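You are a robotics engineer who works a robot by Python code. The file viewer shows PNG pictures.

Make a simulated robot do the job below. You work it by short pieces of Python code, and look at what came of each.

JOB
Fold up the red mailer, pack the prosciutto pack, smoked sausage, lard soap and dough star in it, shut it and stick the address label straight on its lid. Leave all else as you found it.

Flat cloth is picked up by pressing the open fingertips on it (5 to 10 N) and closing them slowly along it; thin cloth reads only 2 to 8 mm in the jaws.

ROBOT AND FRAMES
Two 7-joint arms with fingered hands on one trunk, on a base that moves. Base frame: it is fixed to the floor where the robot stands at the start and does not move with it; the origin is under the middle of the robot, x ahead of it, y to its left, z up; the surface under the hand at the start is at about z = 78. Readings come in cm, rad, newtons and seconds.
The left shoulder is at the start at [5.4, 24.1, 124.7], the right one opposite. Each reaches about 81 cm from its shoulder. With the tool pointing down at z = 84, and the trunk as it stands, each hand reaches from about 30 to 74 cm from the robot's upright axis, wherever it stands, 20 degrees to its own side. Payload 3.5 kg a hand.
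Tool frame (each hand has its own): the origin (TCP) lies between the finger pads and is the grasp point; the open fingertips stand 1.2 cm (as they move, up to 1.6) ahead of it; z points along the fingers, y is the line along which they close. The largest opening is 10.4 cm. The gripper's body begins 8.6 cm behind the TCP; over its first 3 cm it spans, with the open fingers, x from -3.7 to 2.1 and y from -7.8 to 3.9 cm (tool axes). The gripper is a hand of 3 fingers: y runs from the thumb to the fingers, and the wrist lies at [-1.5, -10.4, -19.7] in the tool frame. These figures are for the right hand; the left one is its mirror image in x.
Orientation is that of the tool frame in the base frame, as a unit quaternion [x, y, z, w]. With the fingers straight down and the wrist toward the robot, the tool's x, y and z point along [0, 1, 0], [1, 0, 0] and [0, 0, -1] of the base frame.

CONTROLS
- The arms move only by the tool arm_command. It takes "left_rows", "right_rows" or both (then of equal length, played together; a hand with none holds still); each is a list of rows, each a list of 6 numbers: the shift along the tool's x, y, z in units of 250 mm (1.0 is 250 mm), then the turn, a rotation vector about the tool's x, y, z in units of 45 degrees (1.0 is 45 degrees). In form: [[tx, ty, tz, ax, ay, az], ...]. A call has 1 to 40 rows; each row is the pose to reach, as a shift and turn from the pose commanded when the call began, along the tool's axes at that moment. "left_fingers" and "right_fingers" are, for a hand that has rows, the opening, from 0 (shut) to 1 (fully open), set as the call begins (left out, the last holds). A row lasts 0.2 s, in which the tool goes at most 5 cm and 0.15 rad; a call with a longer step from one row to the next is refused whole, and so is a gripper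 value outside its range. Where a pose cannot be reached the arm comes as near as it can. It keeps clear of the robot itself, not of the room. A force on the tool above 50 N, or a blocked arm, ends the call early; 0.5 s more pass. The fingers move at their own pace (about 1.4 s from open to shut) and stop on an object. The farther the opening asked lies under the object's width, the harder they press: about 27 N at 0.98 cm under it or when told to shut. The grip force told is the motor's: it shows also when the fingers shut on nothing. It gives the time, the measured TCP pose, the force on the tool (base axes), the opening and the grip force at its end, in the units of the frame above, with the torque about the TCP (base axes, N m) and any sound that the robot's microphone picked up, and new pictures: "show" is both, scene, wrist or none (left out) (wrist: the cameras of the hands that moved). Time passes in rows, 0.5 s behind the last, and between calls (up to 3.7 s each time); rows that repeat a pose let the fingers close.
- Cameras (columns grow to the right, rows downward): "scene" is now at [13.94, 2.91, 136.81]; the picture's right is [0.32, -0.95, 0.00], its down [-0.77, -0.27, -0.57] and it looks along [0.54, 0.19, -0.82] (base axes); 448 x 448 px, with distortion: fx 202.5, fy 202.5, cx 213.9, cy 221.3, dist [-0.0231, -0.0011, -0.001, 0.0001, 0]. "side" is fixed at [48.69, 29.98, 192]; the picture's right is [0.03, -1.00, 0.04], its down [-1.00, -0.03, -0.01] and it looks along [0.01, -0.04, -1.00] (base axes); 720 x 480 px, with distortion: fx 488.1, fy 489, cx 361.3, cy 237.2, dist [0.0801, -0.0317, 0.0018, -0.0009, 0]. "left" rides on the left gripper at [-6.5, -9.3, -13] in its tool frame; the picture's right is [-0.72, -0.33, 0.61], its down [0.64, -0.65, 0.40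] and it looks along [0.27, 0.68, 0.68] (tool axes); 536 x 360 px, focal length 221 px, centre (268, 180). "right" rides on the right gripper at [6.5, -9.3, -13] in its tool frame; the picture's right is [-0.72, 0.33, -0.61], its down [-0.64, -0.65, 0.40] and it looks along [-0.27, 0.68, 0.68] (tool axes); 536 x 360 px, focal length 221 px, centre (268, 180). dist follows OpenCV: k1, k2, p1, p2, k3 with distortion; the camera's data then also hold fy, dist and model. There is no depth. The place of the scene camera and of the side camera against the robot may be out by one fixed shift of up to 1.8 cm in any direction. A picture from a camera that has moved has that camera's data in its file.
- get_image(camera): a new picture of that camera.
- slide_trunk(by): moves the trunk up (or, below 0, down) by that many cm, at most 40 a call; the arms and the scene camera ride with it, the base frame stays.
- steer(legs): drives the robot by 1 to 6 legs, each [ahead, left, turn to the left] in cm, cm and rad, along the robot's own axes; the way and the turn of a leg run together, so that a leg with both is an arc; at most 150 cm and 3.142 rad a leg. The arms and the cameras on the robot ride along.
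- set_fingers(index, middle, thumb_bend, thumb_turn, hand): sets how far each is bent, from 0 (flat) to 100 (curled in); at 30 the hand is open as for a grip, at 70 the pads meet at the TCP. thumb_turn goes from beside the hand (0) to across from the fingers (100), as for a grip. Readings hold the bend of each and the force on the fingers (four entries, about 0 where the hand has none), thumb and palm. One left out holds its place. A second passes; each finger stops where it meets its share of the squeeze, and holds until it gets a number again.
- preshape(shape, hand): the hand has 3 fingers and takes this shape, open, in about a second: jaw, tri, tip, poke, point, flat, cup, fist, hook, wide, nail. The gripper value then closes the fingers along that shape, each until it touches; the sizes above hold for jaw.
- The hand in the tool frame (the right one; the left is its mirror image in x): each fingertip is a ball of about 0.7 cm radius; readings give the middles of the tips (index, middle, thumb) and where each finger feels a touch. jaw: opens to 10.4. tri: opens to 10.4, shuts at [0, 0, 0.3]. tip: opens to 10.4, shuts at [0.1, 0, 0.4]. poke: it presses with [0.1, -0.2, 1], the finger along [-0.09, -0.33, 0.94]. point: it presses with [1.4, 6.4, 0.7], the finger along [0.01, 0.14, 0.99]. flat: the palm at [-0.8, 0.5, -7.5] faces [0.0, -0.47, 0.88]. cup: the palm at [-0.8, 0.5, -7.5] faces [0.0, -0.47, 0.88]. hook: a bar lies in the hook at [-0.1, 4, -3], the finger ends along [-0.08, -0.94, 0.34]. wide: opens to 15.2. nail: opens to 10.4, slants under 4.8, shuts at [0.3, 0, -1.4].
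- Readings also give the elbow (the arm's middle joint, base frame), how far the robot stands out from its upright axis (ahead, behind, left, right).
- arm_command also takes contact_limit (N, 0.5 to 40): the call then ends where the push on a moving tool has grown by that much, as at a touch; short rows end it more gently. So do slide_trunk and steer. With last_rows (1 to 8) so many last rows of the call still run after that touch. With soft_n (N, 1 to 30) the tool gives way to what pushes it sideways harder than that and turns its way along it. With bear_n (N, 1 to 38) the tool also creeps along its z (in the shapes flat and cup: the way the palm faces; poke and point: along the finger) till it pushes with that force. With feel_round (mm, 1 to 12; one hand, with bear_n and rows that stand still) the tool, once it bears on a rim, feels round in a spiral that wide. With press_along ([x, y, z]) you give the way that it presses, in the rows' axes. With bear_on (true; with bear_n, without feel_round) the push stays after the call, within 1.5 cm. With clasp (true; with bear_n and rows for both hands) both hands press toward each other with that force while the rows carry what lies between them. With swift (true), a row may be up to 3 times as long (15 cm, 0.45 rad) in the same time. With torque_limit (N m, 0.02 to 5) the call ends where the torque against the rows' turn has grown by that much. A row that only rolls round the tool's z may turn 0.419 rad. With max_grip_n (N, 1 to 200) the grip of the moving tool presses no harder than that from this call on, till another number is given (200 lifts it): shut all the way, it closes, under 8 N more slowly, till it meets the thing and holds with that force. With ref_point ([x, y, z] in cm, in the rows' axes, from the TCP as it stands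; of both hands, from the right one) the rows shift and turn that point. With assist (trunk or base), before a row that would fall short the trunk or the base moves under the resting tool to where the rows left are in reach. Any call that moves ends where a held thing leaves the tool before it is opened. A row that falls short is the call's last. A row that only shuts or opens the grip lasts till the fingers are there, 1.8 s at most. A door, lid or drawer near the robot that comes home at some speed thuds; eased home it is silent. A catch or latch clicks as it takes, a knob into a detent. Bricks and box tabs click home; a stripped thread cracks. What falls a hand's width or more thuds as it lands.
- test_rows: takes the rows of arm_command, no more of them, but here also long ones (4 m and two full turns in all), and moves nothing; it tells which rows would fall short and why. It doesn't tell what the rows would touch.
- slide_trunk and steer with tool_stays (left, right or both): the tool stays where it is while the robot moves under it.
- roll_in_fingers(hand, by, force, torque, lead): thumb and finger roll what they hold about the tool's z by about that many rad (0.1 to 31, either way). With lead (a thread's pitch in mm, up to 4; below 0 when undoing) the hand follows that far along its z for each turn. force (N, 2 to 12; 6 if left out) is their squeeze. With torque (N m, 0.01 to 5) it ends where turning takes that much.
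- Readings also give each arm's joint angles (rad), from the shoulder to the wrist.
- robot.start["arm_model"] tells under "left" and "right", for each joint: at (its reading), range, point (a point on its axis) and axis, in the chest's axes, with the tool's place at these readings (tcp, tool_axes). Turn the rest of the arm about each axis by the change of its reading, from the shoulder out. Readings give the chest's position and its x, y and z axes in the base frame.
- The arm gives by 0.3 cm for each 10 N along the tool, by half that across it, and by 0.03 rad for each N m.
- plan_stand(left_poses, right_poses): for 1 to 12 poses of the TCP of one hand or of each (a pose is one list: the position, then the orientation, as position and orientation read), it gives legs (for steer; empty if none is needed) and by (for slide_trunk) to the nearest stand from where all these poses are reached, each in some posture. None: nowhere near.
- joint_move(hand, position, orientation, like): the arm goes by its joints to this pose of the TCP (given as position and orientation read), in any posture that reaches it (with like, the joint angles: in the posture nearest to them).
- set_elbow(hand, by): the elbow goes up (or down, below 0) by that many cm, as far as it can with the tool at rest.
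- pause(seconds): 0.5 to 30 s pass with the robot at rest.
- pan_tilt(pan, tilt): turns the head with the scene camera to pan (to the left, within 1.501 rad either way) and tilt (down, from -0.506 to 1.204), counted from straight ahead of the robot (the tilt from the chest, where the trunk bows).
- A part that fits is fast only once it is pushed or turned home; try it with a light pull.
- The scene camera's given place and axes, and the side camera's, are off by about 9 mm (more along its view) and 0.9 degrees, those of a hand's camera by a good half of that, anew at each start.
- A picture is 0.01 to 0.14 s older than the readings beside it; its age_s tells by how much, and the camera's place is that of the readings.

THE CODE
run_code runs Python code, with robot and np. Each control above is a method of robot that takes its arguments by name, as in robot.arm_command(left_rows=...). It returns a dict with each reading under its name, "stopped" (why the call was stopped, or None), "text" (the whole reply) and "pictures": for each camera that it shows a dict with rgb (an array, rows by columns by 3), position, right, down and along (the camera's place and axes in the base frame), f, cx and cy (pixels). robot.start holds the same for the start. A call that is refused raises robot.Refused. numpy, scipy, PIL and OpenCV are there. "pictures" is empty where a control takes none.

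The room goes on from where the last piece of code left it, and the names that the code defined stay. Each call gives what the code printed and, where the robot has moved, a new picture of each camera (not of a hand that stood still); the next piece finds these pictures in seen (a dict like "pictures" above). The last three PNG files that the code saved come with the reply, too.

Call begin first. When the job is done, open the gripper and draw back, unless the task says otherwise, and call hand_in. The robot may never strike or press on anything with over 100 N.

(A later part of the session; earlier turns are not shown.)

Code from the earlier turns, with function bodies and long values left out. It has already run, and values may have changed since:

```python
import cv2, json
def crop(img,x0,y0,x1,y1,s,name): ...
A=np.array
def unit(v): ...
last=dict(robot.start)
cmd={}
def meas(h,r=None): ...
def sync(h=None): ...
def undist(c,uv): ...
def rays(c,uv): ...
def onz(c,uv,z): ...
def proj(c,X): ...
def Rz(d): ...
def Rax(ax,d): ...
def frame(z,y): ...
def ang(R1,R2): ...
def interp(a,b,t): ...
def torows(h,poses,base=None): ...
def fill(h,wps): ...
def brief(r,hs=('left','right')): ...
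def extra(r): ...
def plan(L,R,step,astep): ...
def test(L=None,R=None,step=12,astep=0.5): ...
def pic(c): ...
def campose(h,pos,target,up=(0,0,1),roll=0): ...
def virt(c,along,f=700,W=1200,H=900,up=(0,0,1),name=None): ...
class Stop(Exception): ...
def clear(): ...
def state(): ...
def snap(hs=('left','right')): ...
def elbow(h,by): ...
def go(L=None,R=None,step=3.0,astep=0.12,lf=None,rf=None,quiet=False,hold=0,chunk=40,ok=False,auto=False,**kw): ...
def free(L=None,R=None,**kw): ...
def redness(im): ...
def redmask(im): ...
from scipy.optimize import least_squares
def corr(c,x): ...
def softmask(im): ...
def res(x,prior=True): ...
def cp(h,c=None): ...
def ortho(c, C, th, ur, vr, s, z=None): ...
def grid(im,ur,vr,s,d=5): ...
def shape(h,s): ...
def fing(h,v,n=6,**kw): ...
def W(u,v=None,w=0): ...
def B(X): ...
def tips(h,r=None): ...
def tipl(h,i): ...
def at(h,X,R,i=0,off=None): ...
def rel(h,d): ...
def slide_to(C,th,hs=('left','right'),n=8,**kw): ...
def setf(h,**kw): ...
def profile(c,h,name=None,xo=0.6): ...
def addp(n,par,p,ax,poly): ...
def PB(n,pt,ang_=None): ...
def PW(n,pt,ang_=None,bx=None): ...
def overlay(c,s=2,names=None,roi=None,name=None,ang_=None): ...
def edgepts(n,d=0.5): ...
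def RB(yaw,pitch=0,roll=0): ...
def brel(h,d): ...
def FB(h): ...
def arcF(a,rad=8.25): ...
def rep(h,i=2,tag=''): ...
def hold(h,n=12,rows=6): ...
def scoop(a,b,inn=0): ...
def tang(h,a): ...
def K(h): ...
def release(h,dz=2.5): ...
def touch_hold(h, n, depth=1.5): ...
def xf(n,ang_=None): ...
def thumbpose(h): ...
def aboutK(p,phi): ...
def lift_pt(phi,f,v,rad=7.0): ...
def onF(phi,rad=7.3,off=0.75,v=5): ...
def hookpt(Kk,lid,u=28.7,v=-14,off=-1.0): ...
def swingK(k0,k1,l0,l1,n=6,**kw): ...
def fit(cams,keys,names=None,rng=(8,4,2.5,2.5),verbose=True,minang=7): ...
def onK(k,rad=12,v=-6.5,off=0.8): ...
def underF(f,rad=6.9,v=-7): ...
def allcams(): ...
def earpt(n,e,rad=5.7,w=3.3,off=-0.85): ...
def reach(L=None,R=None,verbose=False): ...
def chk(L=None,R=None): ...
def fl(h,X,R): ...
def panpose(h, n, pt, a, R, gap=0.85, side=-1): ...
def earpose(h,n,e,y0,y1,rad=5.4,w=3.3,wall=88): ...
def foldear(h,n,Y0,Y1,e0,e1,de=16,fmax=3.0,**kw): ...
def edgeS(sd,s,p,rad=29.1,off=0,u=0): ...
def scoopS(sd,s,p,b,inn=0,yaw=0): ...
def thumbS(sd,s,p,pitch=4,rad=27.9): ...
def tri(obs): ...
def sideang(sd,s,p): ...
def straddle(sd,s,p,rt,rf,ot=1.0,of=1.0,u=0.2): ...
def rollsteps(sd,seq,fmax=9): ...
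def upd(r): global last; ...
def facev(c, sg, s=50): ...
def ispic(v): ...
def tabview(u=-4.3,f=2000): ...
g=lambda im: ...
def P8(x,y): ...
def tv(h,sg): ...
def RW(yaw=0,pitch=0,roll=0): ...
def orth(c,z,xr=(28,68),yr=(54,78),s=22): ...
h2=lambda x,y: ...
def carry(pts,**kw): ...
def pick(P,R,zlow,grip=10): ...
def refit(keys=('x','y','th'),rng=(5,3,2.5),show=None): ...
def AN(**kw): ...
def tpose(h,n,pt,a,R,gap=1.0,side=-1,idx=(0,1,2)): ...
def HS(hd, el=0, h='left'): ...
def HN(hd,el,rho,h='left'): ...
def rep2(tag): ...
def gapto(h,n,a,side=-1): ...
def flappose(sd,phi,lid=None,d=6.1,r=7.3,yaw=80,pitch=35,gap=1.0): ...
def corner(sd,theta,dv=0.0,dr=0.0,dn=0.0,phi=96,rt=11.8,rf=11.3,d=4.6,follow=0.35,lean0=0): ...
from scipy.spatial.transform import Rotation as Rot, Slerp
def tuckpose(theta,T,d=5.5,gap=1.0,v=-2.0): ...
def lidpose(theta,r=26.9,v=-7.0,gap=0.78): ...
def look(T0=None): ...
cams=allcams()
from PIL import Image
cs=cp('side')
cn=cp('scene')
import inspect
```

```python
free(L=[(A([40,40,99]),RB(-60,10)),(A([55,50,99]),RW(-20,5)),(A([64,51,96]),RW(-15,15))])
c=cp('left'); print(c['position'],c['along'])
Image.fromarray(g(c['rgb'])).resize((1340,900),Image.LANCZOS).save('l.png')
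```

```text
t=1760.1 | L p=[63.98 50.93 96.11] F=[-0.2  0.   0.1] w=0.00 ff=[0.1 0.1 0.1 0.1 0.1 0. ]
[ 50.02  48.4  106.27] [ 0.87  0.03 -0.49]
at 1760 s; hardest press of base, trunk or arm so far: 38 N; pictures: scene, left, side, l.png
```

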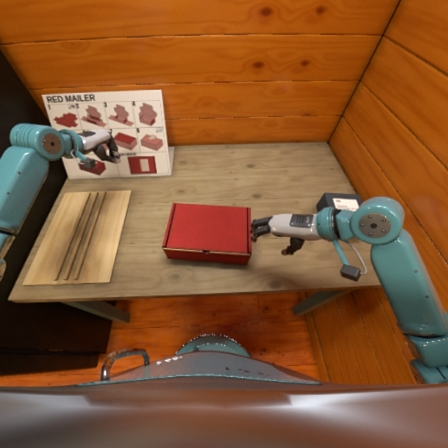

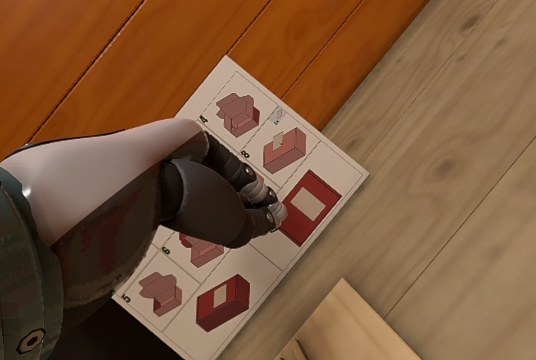

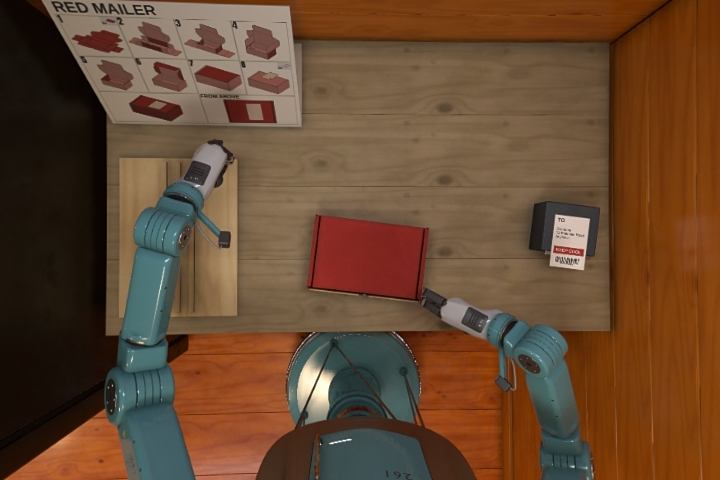

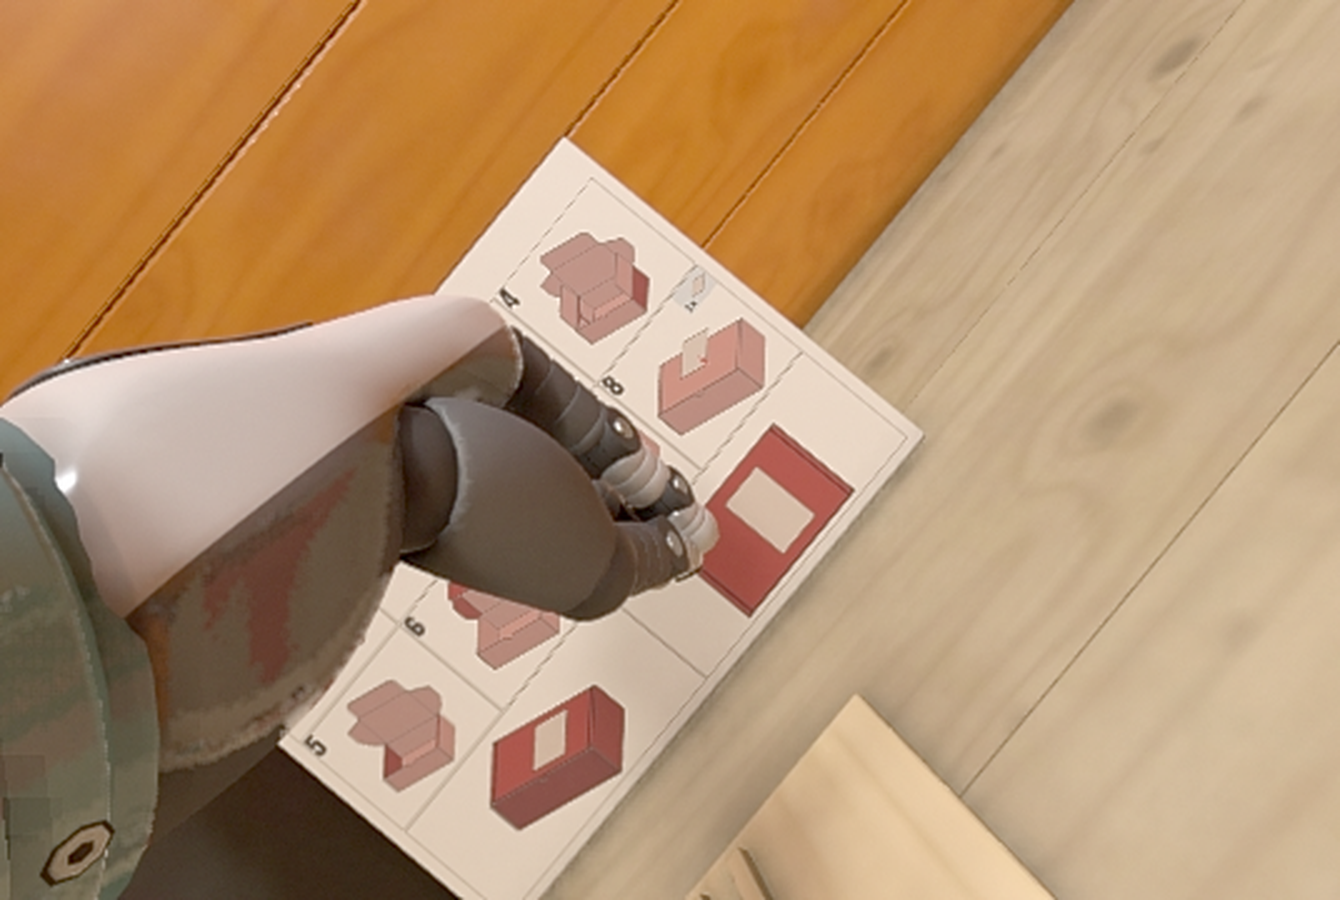

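```python
free(L=[(A([65,57,95]),RW(-15,15))])
c=cp('left'); print(c['position'],c['along'])
Image.fromarray(g(c['rgb'])).resize((1608,1080),Image.LANCZOS).save('l.png')
cardc=c
```

```text
t=1761.2 | L p=[64.96 57.13 95.09] F=[ 1.2 -0.1  0.6] w=0.00 ff=[0.1 0.1 0.  0.  0.  0. ]
[ 51.    54.59 105.3 ] [ 0.87  0.03 -0.49]
at 1761 s; hardest press of base, trunk or arm so far: 38 N; pictures: scene, left, side, l.png
```

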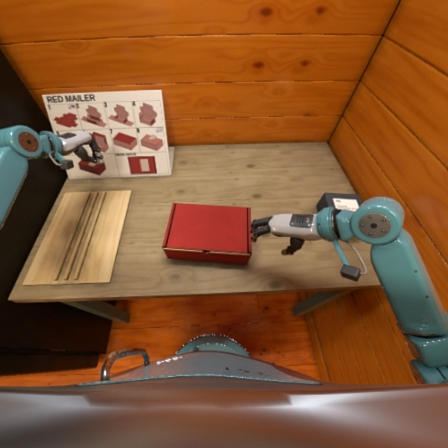

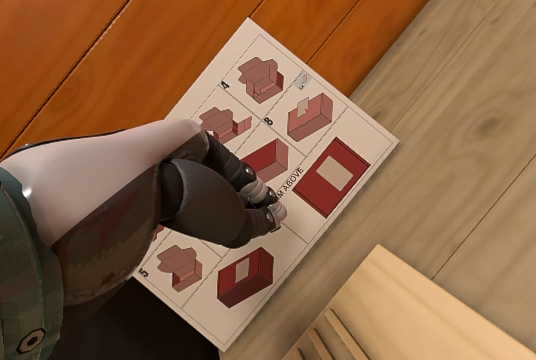

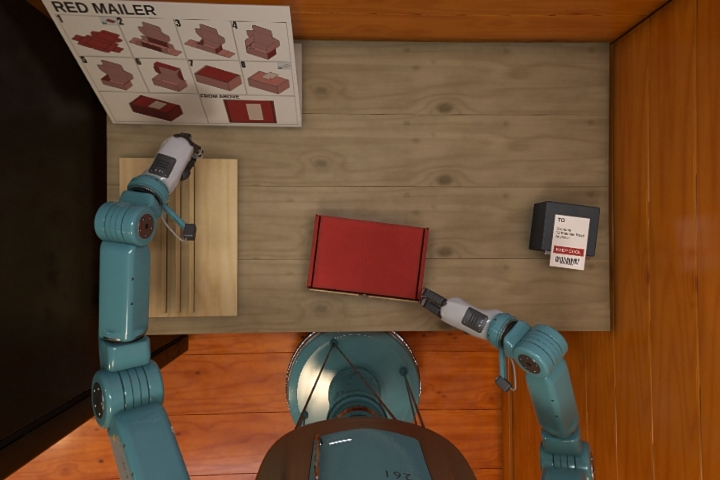

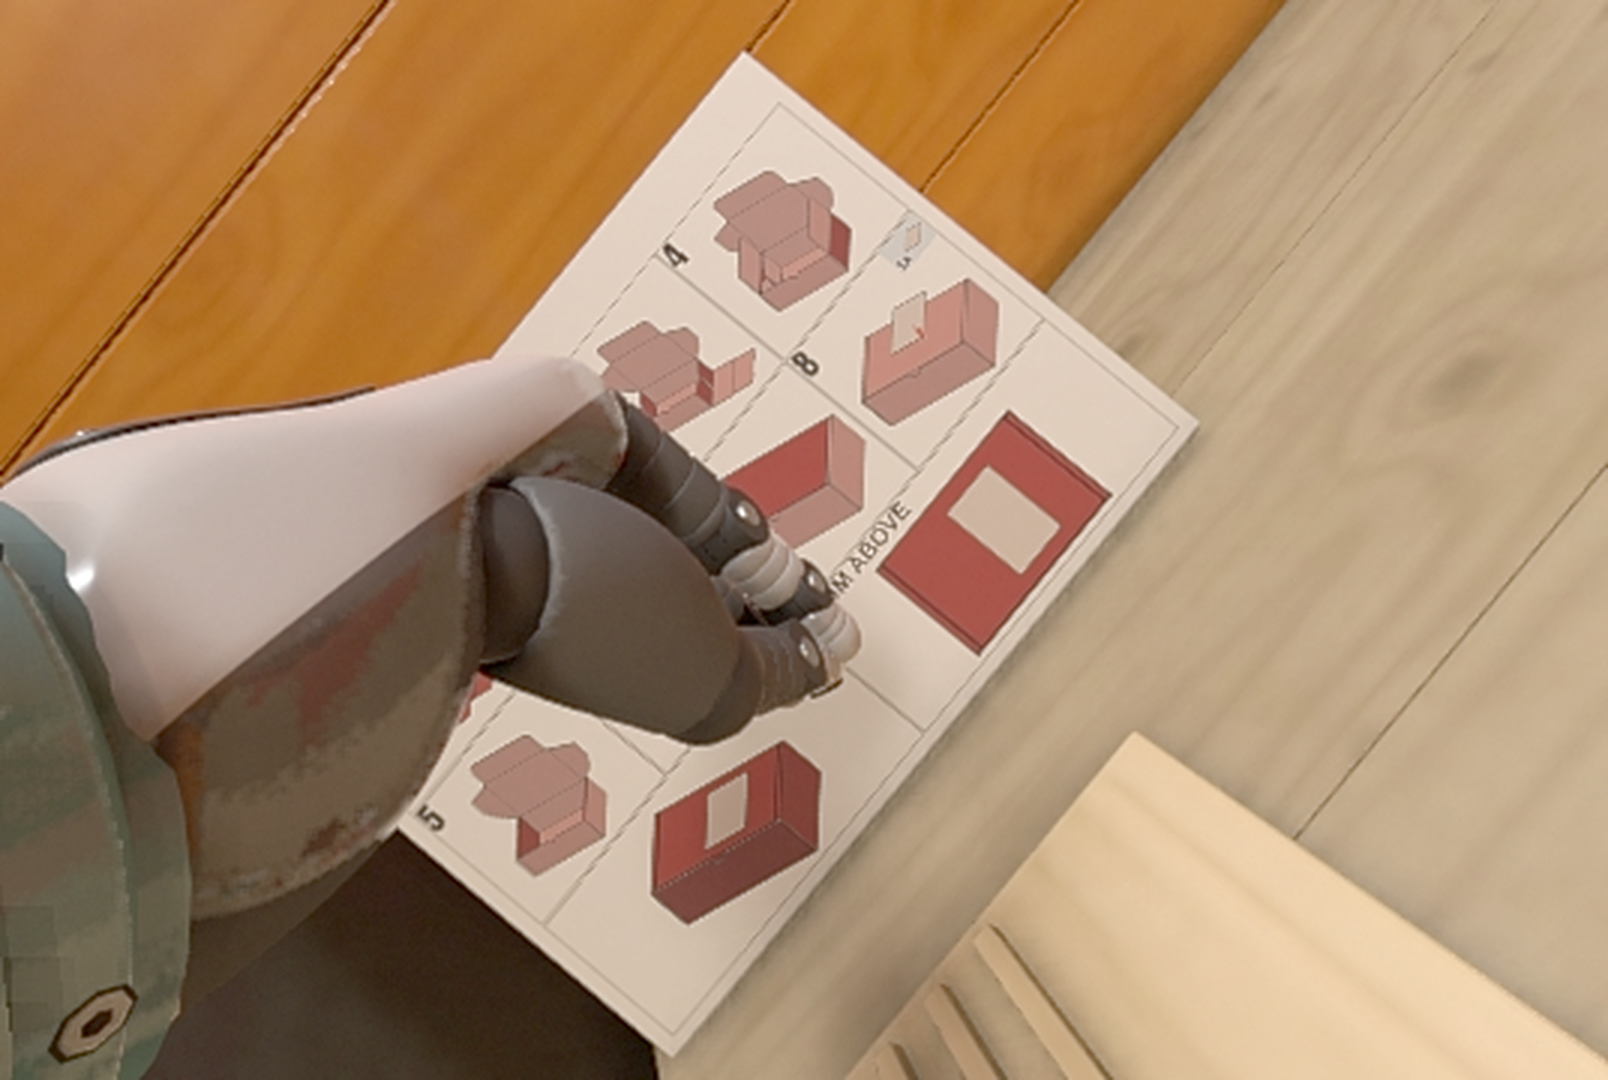

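```python
print(clear(), last['left_elbow'])
free(L=[(A([52,48,99]),RW(-25,10)),(A([42,46,98]),RB(-45,10))])
src=np.float32([[877,570],[1008,409],[1113,495],[978,655]])
big=np.array(Image.fromarray(g(cardc['rgb'])).resize((1608,1080),Image.LANCZOS))
S=40
dst=np.float32([[100,100],[100+25*S,100],[100+25*S,100+16*S],[100,100+16*S]])
Hm=cv2.getPerspectiveTransform(src,dst)
im=cv2.warpPerspective(big,Hm,(1200,840),flags=cv2.INTER_CUBIC)
Image.fromarray(im).save('rect.png')
lab=np.float32([[946,514],[989,465],[1061,525],[1020,575]])
q=cv2.perspectiveTransform(lab[None],Hm)[0]
print('right of centre, back of centre', np.c_[(q[:,0]-100)/S-12.5, 8-(q[:,1]-100)/S])
```

```text
(11.739999999999995, 12.960000000000004) [22.74, 62.5, 108.28]
left elbow [11.93, 65.58, 103.39] [ 7.94 12.96] None
t=1765.9 | L p=[42.1  46.03 98.09] F=[ 0.2 -0.1 -0.5] w=0.00 ff=[0.  0.  0.1 0.  0.  0.1]
right of centre, back of centre [[-1.83  5.81]
 [ 5.97  5.53]
 [ 5.92 -5.6 ]
 [-1.78 -5.68]]
at 1766 s; hardest press of base, trunk or arm so far: 38 N; pictures: scene, left, side, rect.png
```

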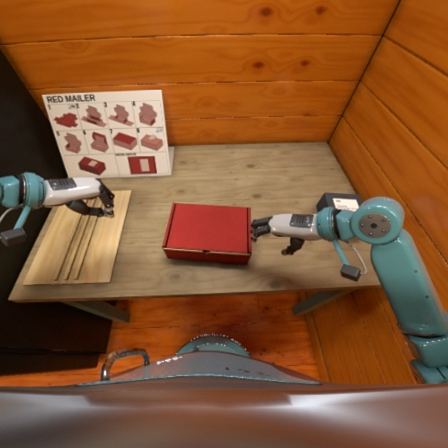

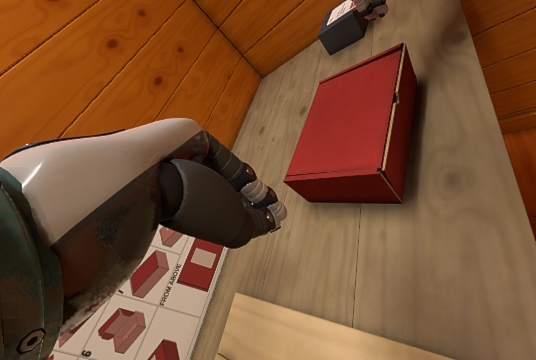

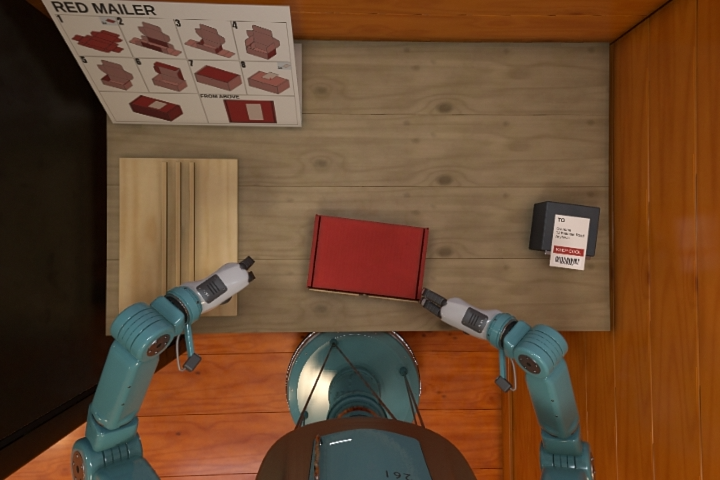

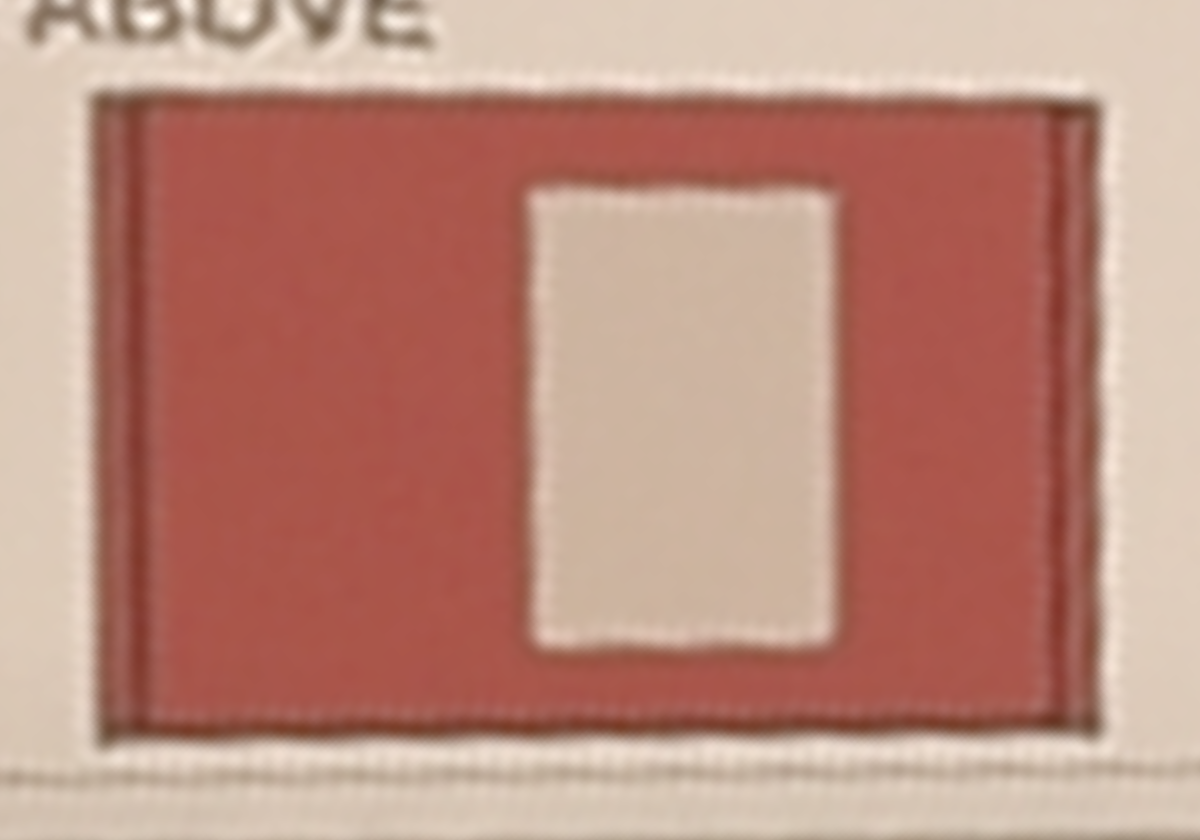

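```python
def FKq(h,q,chest=None):
    M=robot.start['arm_model'][h]
    pts=A(M['point']).astype(float).copy(); ax=A(M['axis']).astype(float).copy(); tcp=A(M['tcp']).astype(float); Rt=A(M['tool_axes']).T.astype(float)
    for i in range(7):
        Rm=Rot.from_rotvec(unit(ax[i])*(q[i]-M['at'][i])).as_matrix(); o=pts[i].copy()
        pts[i+1:]=(pts[i+1:]-o)@Rm.T+o; ax[i+1:]=ax[i+1:]@Rm.T; tcp=Rm@(tcp-o)+o; Rt=Rm@Rt
    C=A(last['chest position']) if chest is None else A(chest); Rc=A(last['chest axes']).T
    return Rc@tcp+C, Rc@Rt, pts@Rc.T+C
p,R,pts=FKq('right',last['right_joint angles']); print(p,meas('right')[0],pts[3],last['right_elbow'])
def IKs(h,p,R,chest=None,n=40,seed=0):
    M=robot.start['arm_model'][h]; lo,hi=A(M['range']).T; rs=np.random.RandomState(seed); out=[]
    for k in range(n):
        q0=lo+(hi-lo)*(0.1+0.8*rs.rand(7))
        def r(q):
            pp,RR,_=FKq(h,q,chest); return np.r_[pp-p,20*Rot.from_matrix(RR@R.T).as_rotvec()]
        s=least_squares(r,q0,bounds=(lo+0.02,hi-0.02),max_nfev=60)
        if s.cost<0.01: out.append(s.x)
    return out
def RL(yaw=0,tilt=0,roll=0):
    # thumb on top, z heading yaw (world), tilt>0 = nose down
    R0=np.array([[0,-1,0],[0,0,-1],[1,0,0]],float).T
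    return Rz(yaw)@Rax([0,1,0],tilt)@Rax([1,0,0],roll)@R0
print(RL(0,0),RL(0,15))
for nm,p,R in (('label',A([45.5,-22,86.4]),RL(-4)),('label-25',A([45.5,-22,86.4]),RL(-25)),('lid',A([40.7,20.6,89.3]),RL(-5.7,15))):
    sol=IKs('right',p,R,n=30)
    print(nm)
    for q in sorted(sol,key=lambda q:FKq('right',q)[2][3][1])[::2]:
        print('  ',np.round(q,2),'elbow',FKq('right',q)[2][3].round(1))
```

```text
[36.29  6.73 92.27] [36.46  6.8  92.29] [  8.04 -16.38  98.84] [8.08, -16.39, 99.08]
[[ 0.  0.  1.]
 [-1.  0.  0.]
 [ 0. -1.  0.]] [[ 0.   -0.26  0.97]
 [-1.    0.    0.  ]
 [ 0.   -0.97 -0.26]]
label
   [ 0.54  1.31 -1.33  1.84 -0.43 -0.61 -1.21] elbow [  9.3 -30.6 116.2]
   [ 0.28  1.29 -1.02  1.84 -0.38 -0.58 -1.34] elbow [  7.7 -30.4 114.9]
   [ 0.1   1.24 -0.78  1.84  2.82  0.55  1.66] elbow [  6.3 -30.  113.6]
   [ 0.04  1.22 -0.7   1.84 -0.29 -0.55 -1.53] elbow [  5.8 -29.8 113.1]
   [-0.22  1.   -0.26  1.84 -0.02 -0.5  -2.07] elbow [  1.6 -27.1 108.3]
   [-0.27  0.67  0.06  1.85 -2.79  0.57  0.37] elbow [ -1.5 -20.9 102.2]
   [-0.26  0.6   0.11  1.85 -2.74  0.59  0.25] elbow [ -1.7 -19.3 101.1]
   [-0.14  0.18  0.43  1.85 -2.57  0.82 -0.39] elbow [-0.  -8.7 96. ]
   [ 1.5  -0.03  2.51  1.85 -0.21 -1.39  0.66] elbow [ 33.6  -2.7 118.2]
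   [ 0.39 -0.36  1.15  1.85  0.43 -1.24  1.92] elbow [13.8  6.1 97.8]
label-25
   [ 0.37  1.11 -1.03  1.89 -0.2  -1.05 -1.38] elbow [  9.8 -28.1 110.8]
   [ 0.11  1.   -0.68  1.89 -0.22 -1.01 -1.58] elbow [  6.8 -26.6 107.6]
   [-0.11  0.7  -0.23  1.89 -0.21 -0.93 -2.01] elbow [  2.1 -21.  101.7]
   [-0.15  0.41  0.02  1.89 -0.17 -0.87 -2.4 ] elbow [  0.3 -14.1  97.7]
   [ 0.01 -0.19  0.52  1.89  0.   -0.81  2.98] elbow [ 4.3  2.1 95.3]
   [ 0.13 -0.35  0.7   1.89  0.07 -0.82  2.7 ] elbow [ 7.4  6.4 96.4]
   [ 1.45 -0.36  2.42  1.89  0.2  -1.07  0.98] elbow [ 31.9   6.7 117.1]
lid
   [ 0.79  0.16 -1.5   1.88  0.05 -1.78 -1.56] elbow [ 23.8  -4.2 102.3]
   [ 0.68  0.15 -1.38  1.88 -0.06 -1.78 -1.68] elbow [ 21.3  -3.8 100.4]
   [ 1.08  0.15 -1.77  1.88 -2.84  1.72  1.89] elbow [ 29.   -3.7 108.1]
   [ 1.36  0.05 -2.04  1.88  0.54 -1.6  -0.97] elbow [ 32.6  -1.  114.9]
   [ 0.09 -0.16 -0.83  1.88 -0.61 -1.54 -2.35] elbow [ 6.   4.6 95.8]
   [ 0.02 -0.23 -0.76  1.88  2.46  1.47  0.7 ] elbow [ 4.   6.6 96.3]
   [-0.01 -0.25 -0.74  1.88  2.44  1.45  0.67] elbow [ 3.4  7.3 96.5]
   [-0.11 -0.37 -0.64  1.88  2.35  1.33  0.55] elbow [ 0.9 10.4 97.9]
at 1766 s; hardest press of base, trunk or arm so far: 38 N; pictures: none, as the robot has not moved
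```

```python
p0,R0=cmd['right']
pth=[(A([37,0,96]),R0),(A([38,-14,96]),RL(-4,10)),(A([37,-20,92]),RL(-4,5))]
print(reach(R=pth,verbose=True))
free(R=pth[:1],rf=0.3)
free(R=pth[1:2],step=2.0,astep=0.1)
state()
free(R=pth[2:],step=2.0)
state()
c=cp('right'); Image.fromarray(g(c['rgb'])).resize((1608,1080),Image.LANCZOS).save('r.png')
```

```text
every row is in reach
True
t=1767.2 | R p=[36.98  0.1  96.08] F=[-0.5  0.7  0.1] w=3.00 ff=[0. 0. 0. 0. 0. 0.]
right elbow [10.53, -18.3, 100.65] [ 6.94 10.86] None
right elbow [8.97, -18.85, 100.65] [ 6.94 10.16] None
right elbow [3.05, -19.78, 101.07] [6.94 8.96] None
t=1778.1 | R p=[ 38.02 -14.13  96.03] F=[ 0.  -0.7 -0.1] w=2.96 ff=[0.1 0.  0.1 0.  0.1 0. ]
right elbow [-5.16, -18.95, 101.84] [ 6.94 10.06] None
left [42.13 46.04 97.89] z [ 0.11 -0.14 -0.98] y [ 0.62 -0.76  0.17] elb [10.6, 66.69, 104.25] q [0.269, 0.763, -0.073, 2.093, 1.218, -1.297, -0.393] jaw 0.0
right [ 38.02 -14.14  96.05] z [ 0.98 -0.07 -0.18] y [-0.18  0.01 -0.98] elb [-5.16, -18.95, 101.84] q [-0.401, 0.576, 0.211, 2.471, 0.361, -1.243, -2.731] jaw 2.96
clear [ 6.94 10.06] chest [2.12, 21.96, 125.66]
t=1780.6 | R p=[ 36.95 -20.17  92.05] F=[-0.6 -0.7  0.6] w=2.96 ff=[0.  0.1 0.  0.  0.  0.1]
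right elbow [-9.47, -20.22, 105.22] [6.94 8.66] None
left [42.13 46.04 97.87] z [ 0.11 -0.14 -0.99] y [ 0.62 -0.76  0.17] elb [11.02, 67.14, 104.16] q [0.269, 0.763, -0.073, 2.093, 1.218, -1.297, -0.393] jaw 0.0
right [ 36.91 -20.12  92.03] z [ 0.99 -0.06 -0.1 ] y [-0.09  0.01 -1.  ] elb [-9.47, -20.22, 105.22] q [-0.609, 0.607, 0.344, 2.267, 0.459, -0.815, -2.836] jaw 2.96
clear [6.94 8.66] chest [2.03, 21.92, 125.65]
at 1781 s; hardest press of base, trunk or arm so far: 38 N; pictures: scene, right, side, r.png
```

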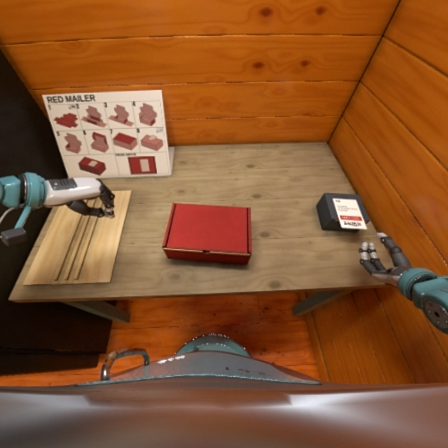

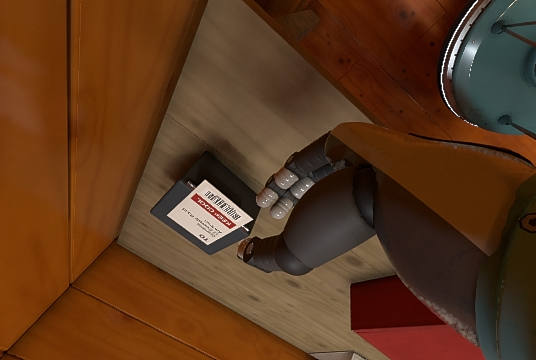

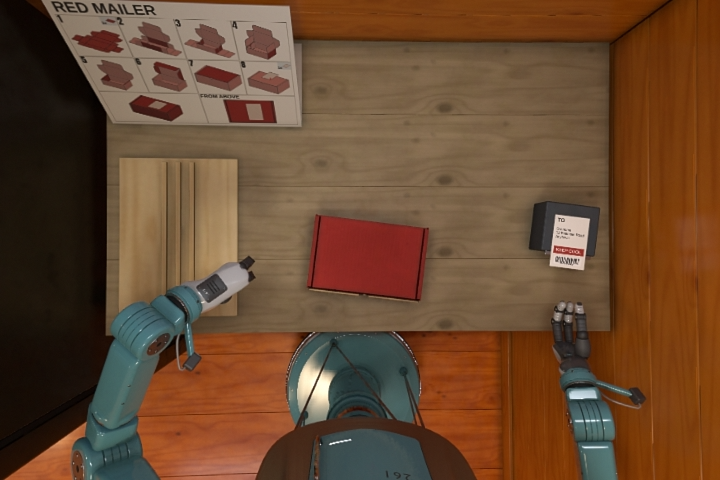

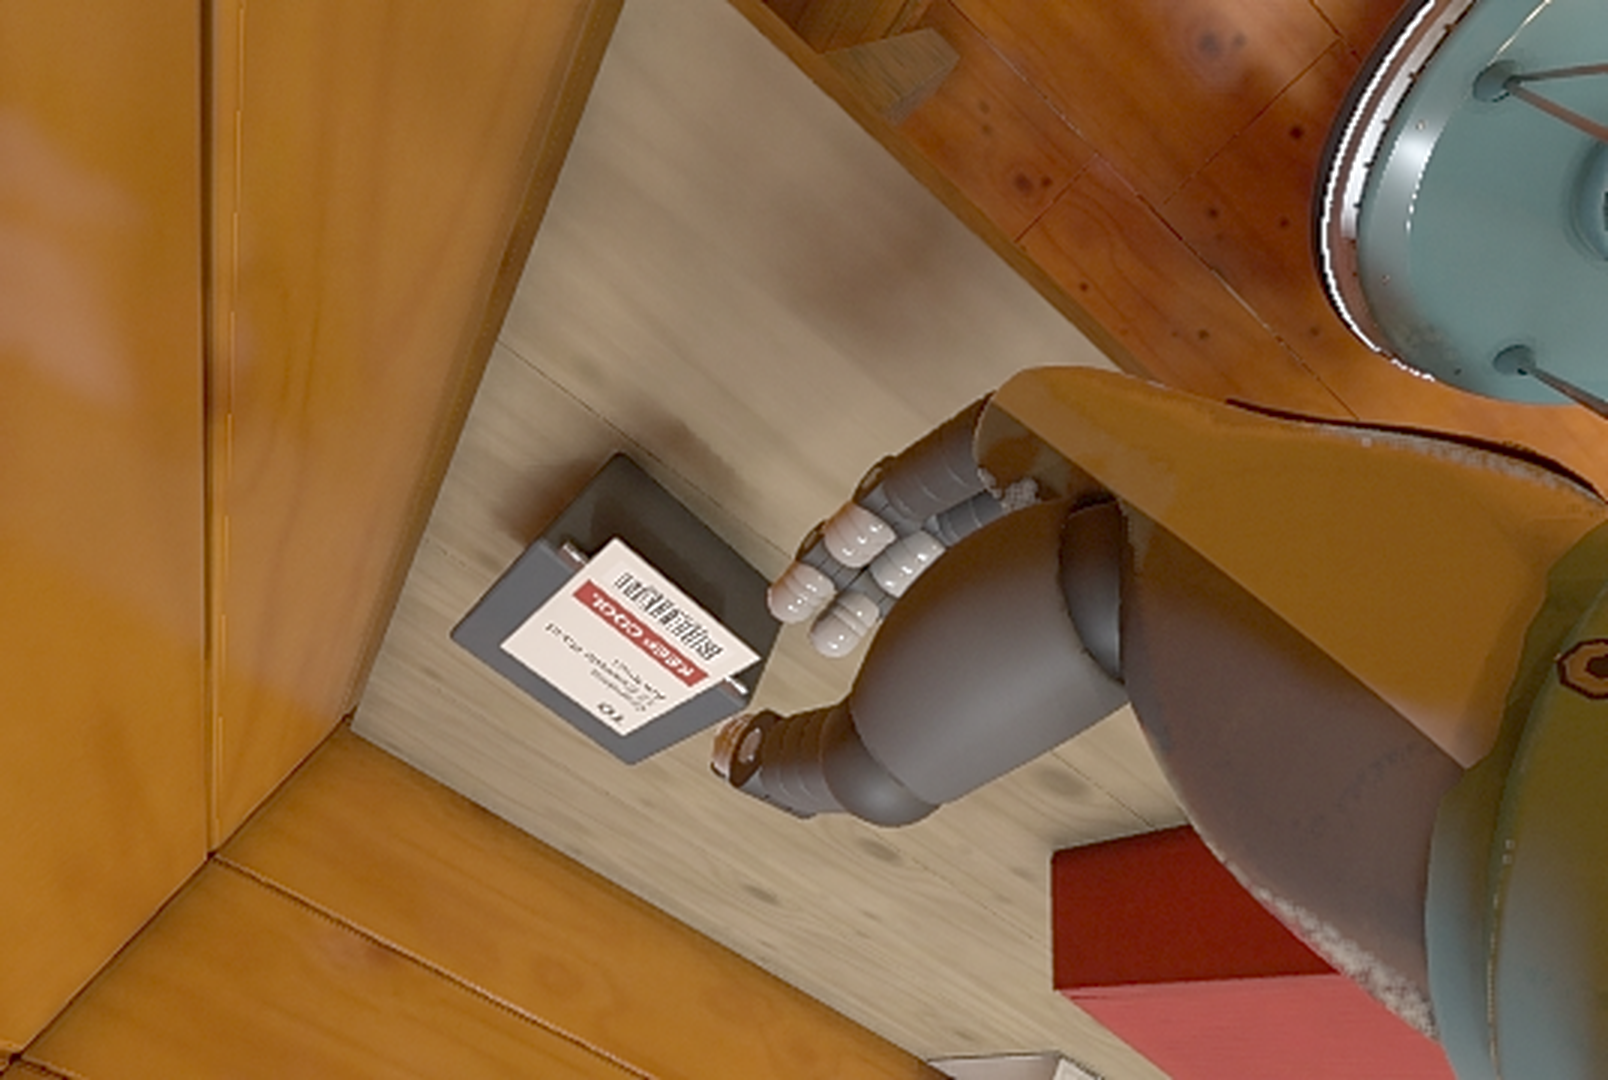

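```python
from scipy.ndimage import map_coordinates
def quad(c,init,n=14,rng=3.0,use=(0,1,2,3),span=(0.12,0.88),chan=None):
    # refine a bright quadrilateral; returns corners and edge points
    im=c['rgb'].astype(float); L_=im.min(axis=2) if chan is None else im[...,chan]
    L_=(L_/255)**2.2
    P=A(init).astype(float); 
    for it in range(2):
        cen=P.mean(0); lines=[]; EP=[]
        for i in range(4):
            a,b=P[i],P[(i+1)%4]; t=unit(b-a); nrm=A([t[1],-t[0]]); 
            if nrm@((a+b)/2-cen)<0: nrm=-nrm
            pts=[]
            for s in np.linspace(*span,n):
                o=a+(b-a)*s; d=np.arange(-rng,rng+.01,0.1); xy=o+d[:,None]*nrm
                v=map_coordinates(L_,[xy[:,1],xy[:,0]],order=3,mode='nearest')
                gr=-np.gradient(v); k=np.argmax(gr); w=np.clip(gr-0.4*gr[k],0,None)*(abs(d-d[k])<1.5)
                pts.append(o+nrm*(w@d/w.sum()))
            pts=A(pts); keep=np.ones(len(pts),bool)
            for _ in range(3):
                mu=pts[keep].mean(0); dd=np.linalg.svd(pts[keep]-mu)[2][0]; e=abs((pts-mu)@A([dd[1],-dd[0]])); keep=e<max(0.3,2*np.median(e))
            lines.append((mu,dd)); EP.append(pts[keep])
        Q=[]
        for i in range(4):
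            (m1,d1),(m2,d2)=lines[i-1],lines[i]; s=np.linalg.solve(np.c_[d1,-d2],m2-m1); Q.append(m1+d1*s[0])
        P=A(Q); rng=2.0
    return P,EP
cr,cs,cn=cp('right'),cp('side'),cp('scene')
# order: near-left, near-right, far-right, far-left
Qr,Er=quad(cr,(A([[763,659],[615,536],[500,647],[621,735]])+.5)/3-.5)
Qs,Es=quad(cs,[[549,265.5],[584,270],[590,217.5],[555,214]])
print(Qr,Qs)
P4=A([tri([(cr,Qr[i]),(cs,Qs[i])])[0] if isinstance(tri([(cr,Qr[i]),(cs,Qs[i])]),tuple) else tri([(cr,Qr[i]),(cs,Qs[i])]) for i in range(4)])
print(P4)
print([np.linalg.norm(P4[i]-P4[(i+1)%4]).round(2) for i in range(4)])
print(proj(cr,P4)-Qr, proj(cs,P4)-Qs)
Qn,En=quad(cn,proj(cn,P4)); print(Qn-proj(cn,P4))
v=virt(cr,P4.mean(0)-A(cr['position']),f=2200,W=1100,H=800); Image.fromarray(g(v)).save('v.png')
Image.fromarray(g(cs['rgb'][190:290,515:615])).resize((900,900),Image.LANCZOS).save('s.png')
```

```text
[[252.73 219.03]
 [204.65 179.18]
 [166.34 214.9 ]
 [207.19 244.56]] [[549.09 265.04]
 [583.17 269.77]
 [589.33 218.2 ]
 [555.08 214.16]]
[[ 45.04 -17.96  85.72]
 [ 44.25 -25.51  85.74]
 [ 55.69 -26.6   85.68]
 [ 56.35 -19.02  85.72]]
[np.float64(7.59), np.float64(11.49), np.float64(7.61), np.float64(11.36)]
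[[-0.69  0.03]
 [-0.57 -0.02]
 [-0.84 -0.03]
 [-0.55  0.02]] [[-0.37  0.21]
 [-0.32  0.11]
 [-0.58  0.13]
 [-0.39  0.16]]
[[ 0.41 -0.11]
 [ 0.61 -0.42]
 [ 0.77 -0.18]
 [ 0.37 -0.51]]
at 1781 s; hardest press of base, trunk or arm so far: 38 N; pictures: v.png, s.png
```

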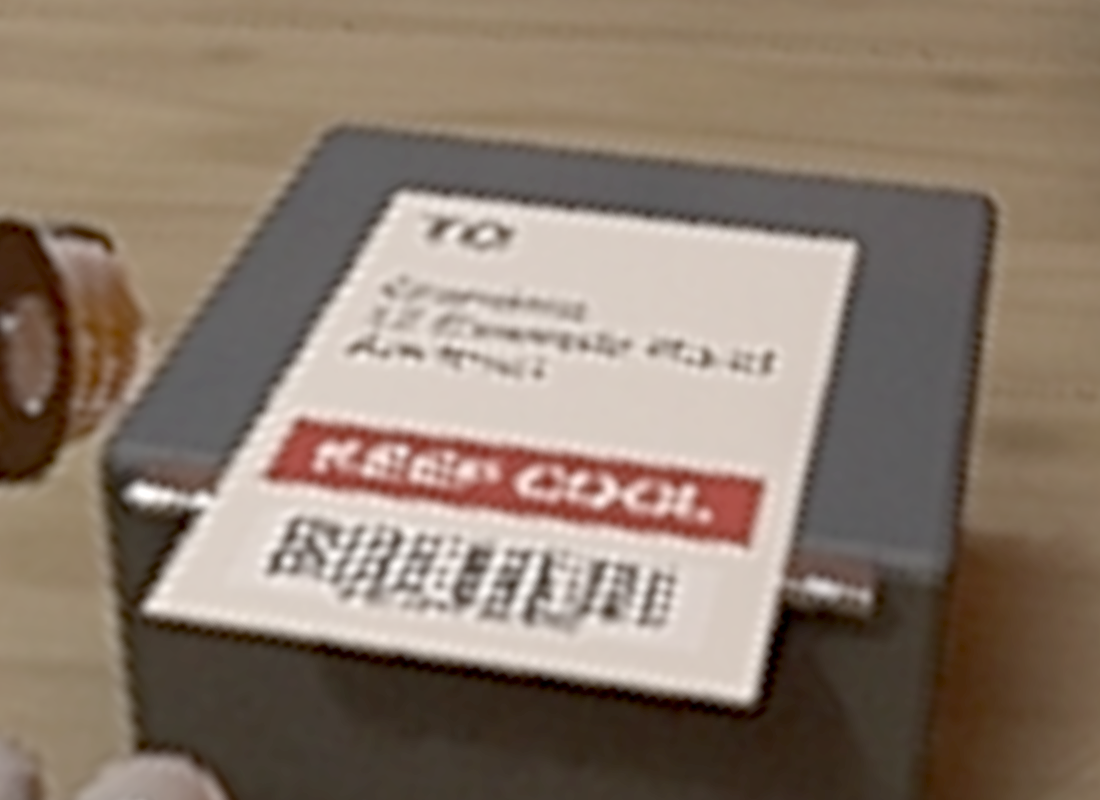

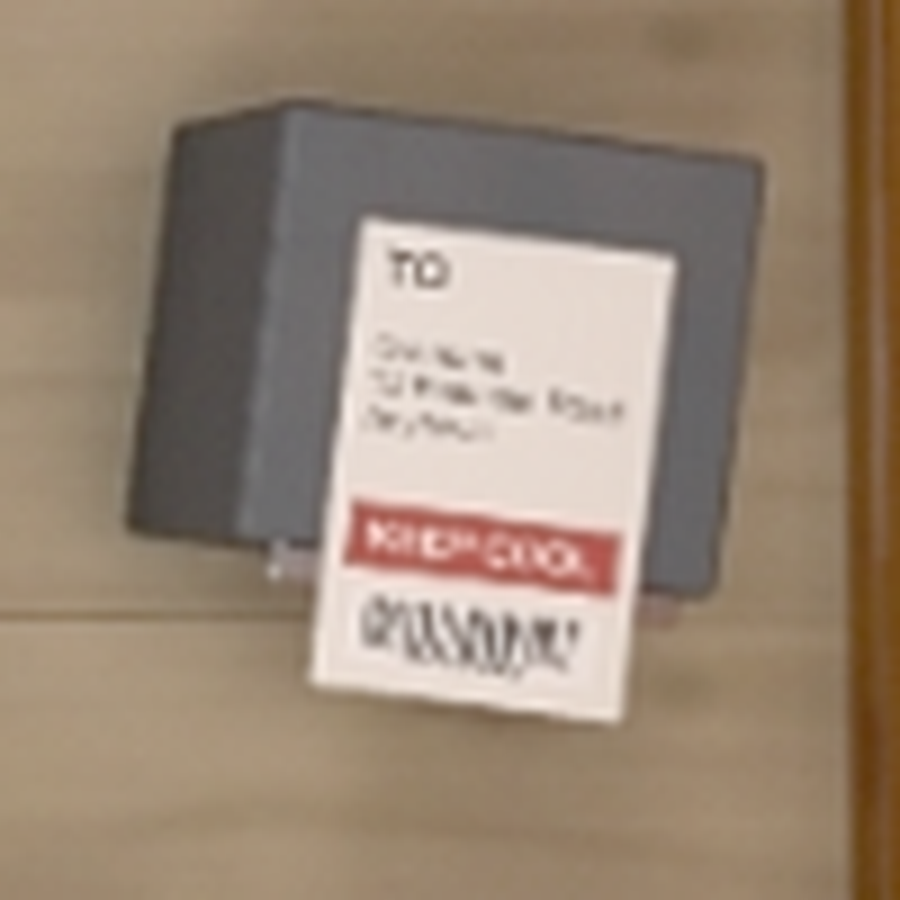

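```python
LAB=P4.copy(); ax_=unit((P4[2]+P4[3]-P4[0]-P4[1])); LY=np.degrees(np.arctan2(ax_[1],ax_[0])); NE=(P4[0]+P4[1])/2
ay_=unit((P4[0]+P4[3]-P4[1]-P4[2])); print('yaw',LY,np.degrees(np.arctan2(ay_[1],ay_[0]))-90,NE)
fing('right',0.0,8,max_grip_n=12)
fing('right',0.2,5)
Rg=RL(LY,0)
pre=NE-ax_*3.5
chk(R=[(pre,Rg),(NE+ax_*0.7,Rg)])
go(R=[(pre+A([-1,0,2]),Rg),(pre,Rg)],step=1.5,astep=0.05)
state(); print(tips('right'))
cr=cp('right'); v=virt(cr,NE-A(cr['position']),f=1500,W=1100,H=800); Image.fromarray(g(v)).save('v.png')
```

```text
yaw -5.413089498252777 -5.475965188272255 [ 44.64 -21.74  85.73]
right 0.0 bend [70.0, 71.0, 70.0, 100.0] tips [[0.62, 0.12, 0.3], [-1.08, 0.27, 0.31], [-0.19, -0.6, 0.42]] w 0.01 g 12.1 F [-0.1, -0.5, 0.6] ff [0.1, 0.0, 0.0, 0.0, 0.0, 0.1]
right 0.2 bend [62.0, 62.0, 62.0, 100.0] tips [[0.6, 1.79, 0.36], [-1.1, 1.86, 0.35], [-0.02, -1.81, 0.28]] w 2.14 g 0.0 F [0.4, 0.5, 0.0] ff [0.1, 0.1, 0.0, 0.0, 0.1, 0.0]
t=1788.3 | R p=[ 40.98 -21.37  85.6 ] F=[ 0.3  0.3 -1.1] w=2.14 ff=[0.  0.1 0.1 0.  0.  0. ]
left [42.12 46.03 97.88] z [ 0.11 -0.14 -0.98] y [ 0.62 -0.76  0.17] elb [10.83, 67.21, 104.44] q [0.267, 0.761, -0.073, 2.091, 1.218, -1.297, -0.394] jaw 0.0
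right [ 40.98 -21.37  85.6 ] z [ 1.   -0.09 -0.  ] y [-0.  0. -1.] elb [-5.12, -21.03, 103.62] q [-0.438, 0.675, 0.073, 1.937, 0.183, -0.517, -2.581] jaw 2.14
clear [7.04 8.06] chest [2.01, 21.92, 125.7]
[[ 41.28 -22.    83.81]
 [ 41.43 -20.3   83.74]
 [ 41.27 -21.38  87.41]]
at 1788 s; hardest press of base, trunk or arm so far: 38 N; pictures: scene, right, side, v.png
```

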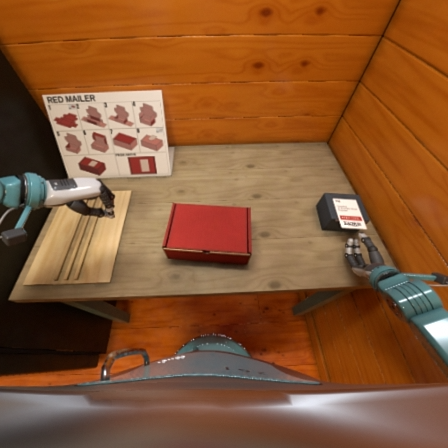

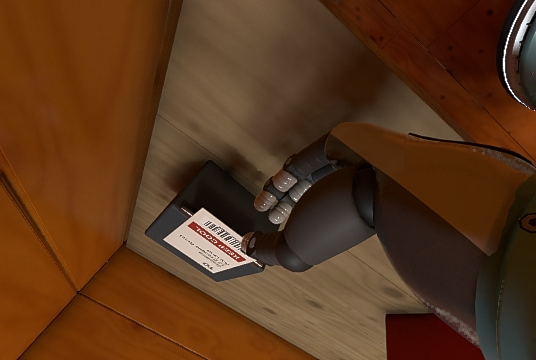

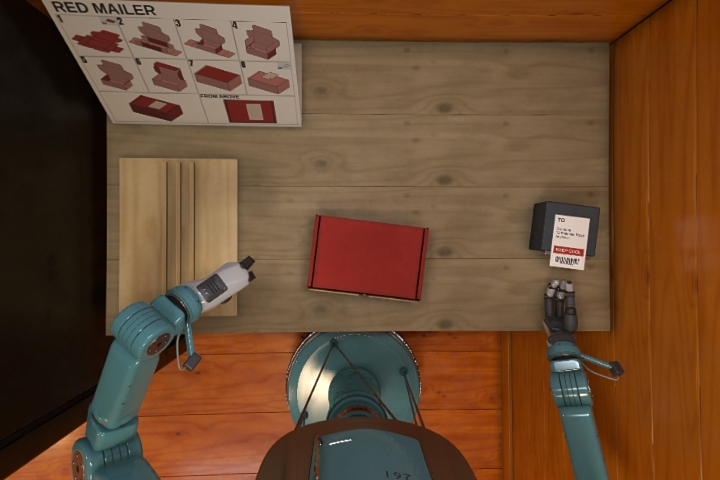

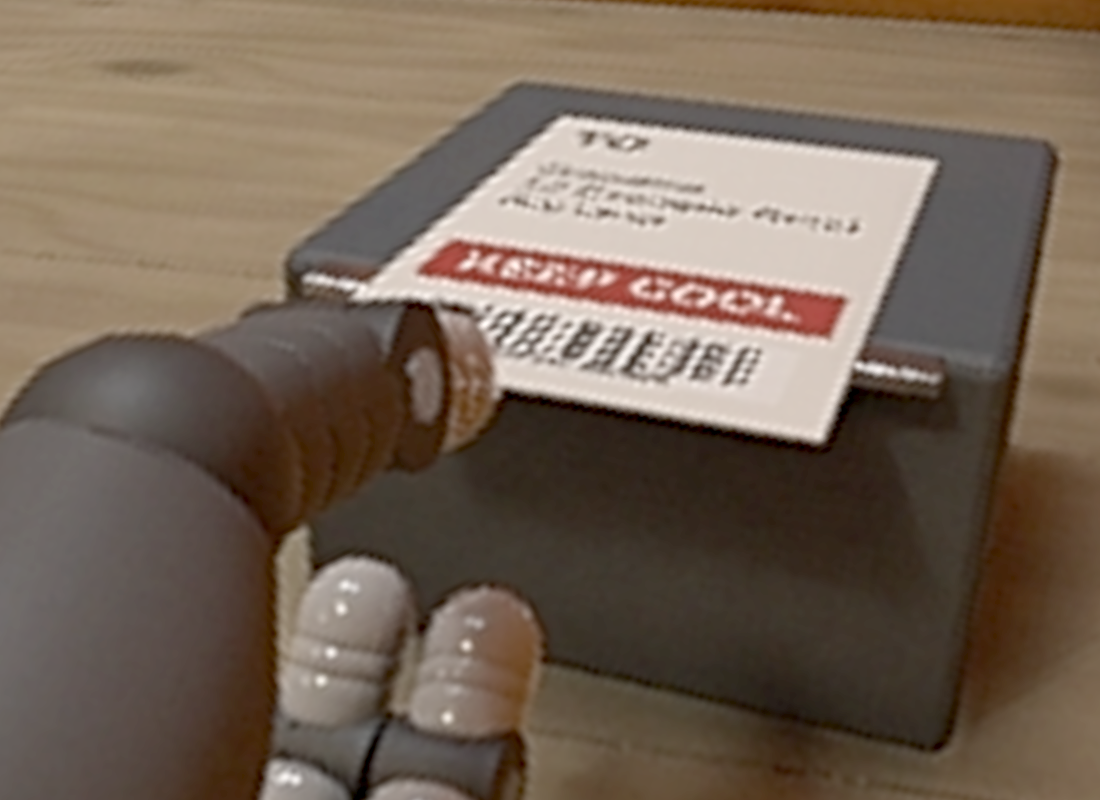

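```python
G=NE+ax_*0.75+A([0,0,0.1])
go(R=[(G,Rg)],step=0.6,contact_limit=3,hold=2)
print(meas('right')[0]-NE, tips('right'))
cr=cp('right'); v=virt(cr,NE-A(cr['position']),f=1500,W=1100,H=800); Image.fromarray(g(v)).save('v.png')
cs=cp('side'); Image.fromarray(g(cs['rgb'][200:310,515:625])).resize((880,880),Image.LANCZOS).save('s.png')
```

```text
t=1790.5 | R p=[ 45.3  -21.67  85.85] F=[-0.7 -0.5  1.1] w=2.14 ff=[0. 0. 0. 0. 0. 0.]
[0.66 0.07 0.12] [[ 45.59 -22.3   84.06]
 [ 45.74 -20.6   83.99]
 [ 45.59 -21.68  87.66]]
at 1791 s; hardest press of base, trunk or arm so far: 38 N; pictures: scene, right, side, v.png, s.png
```

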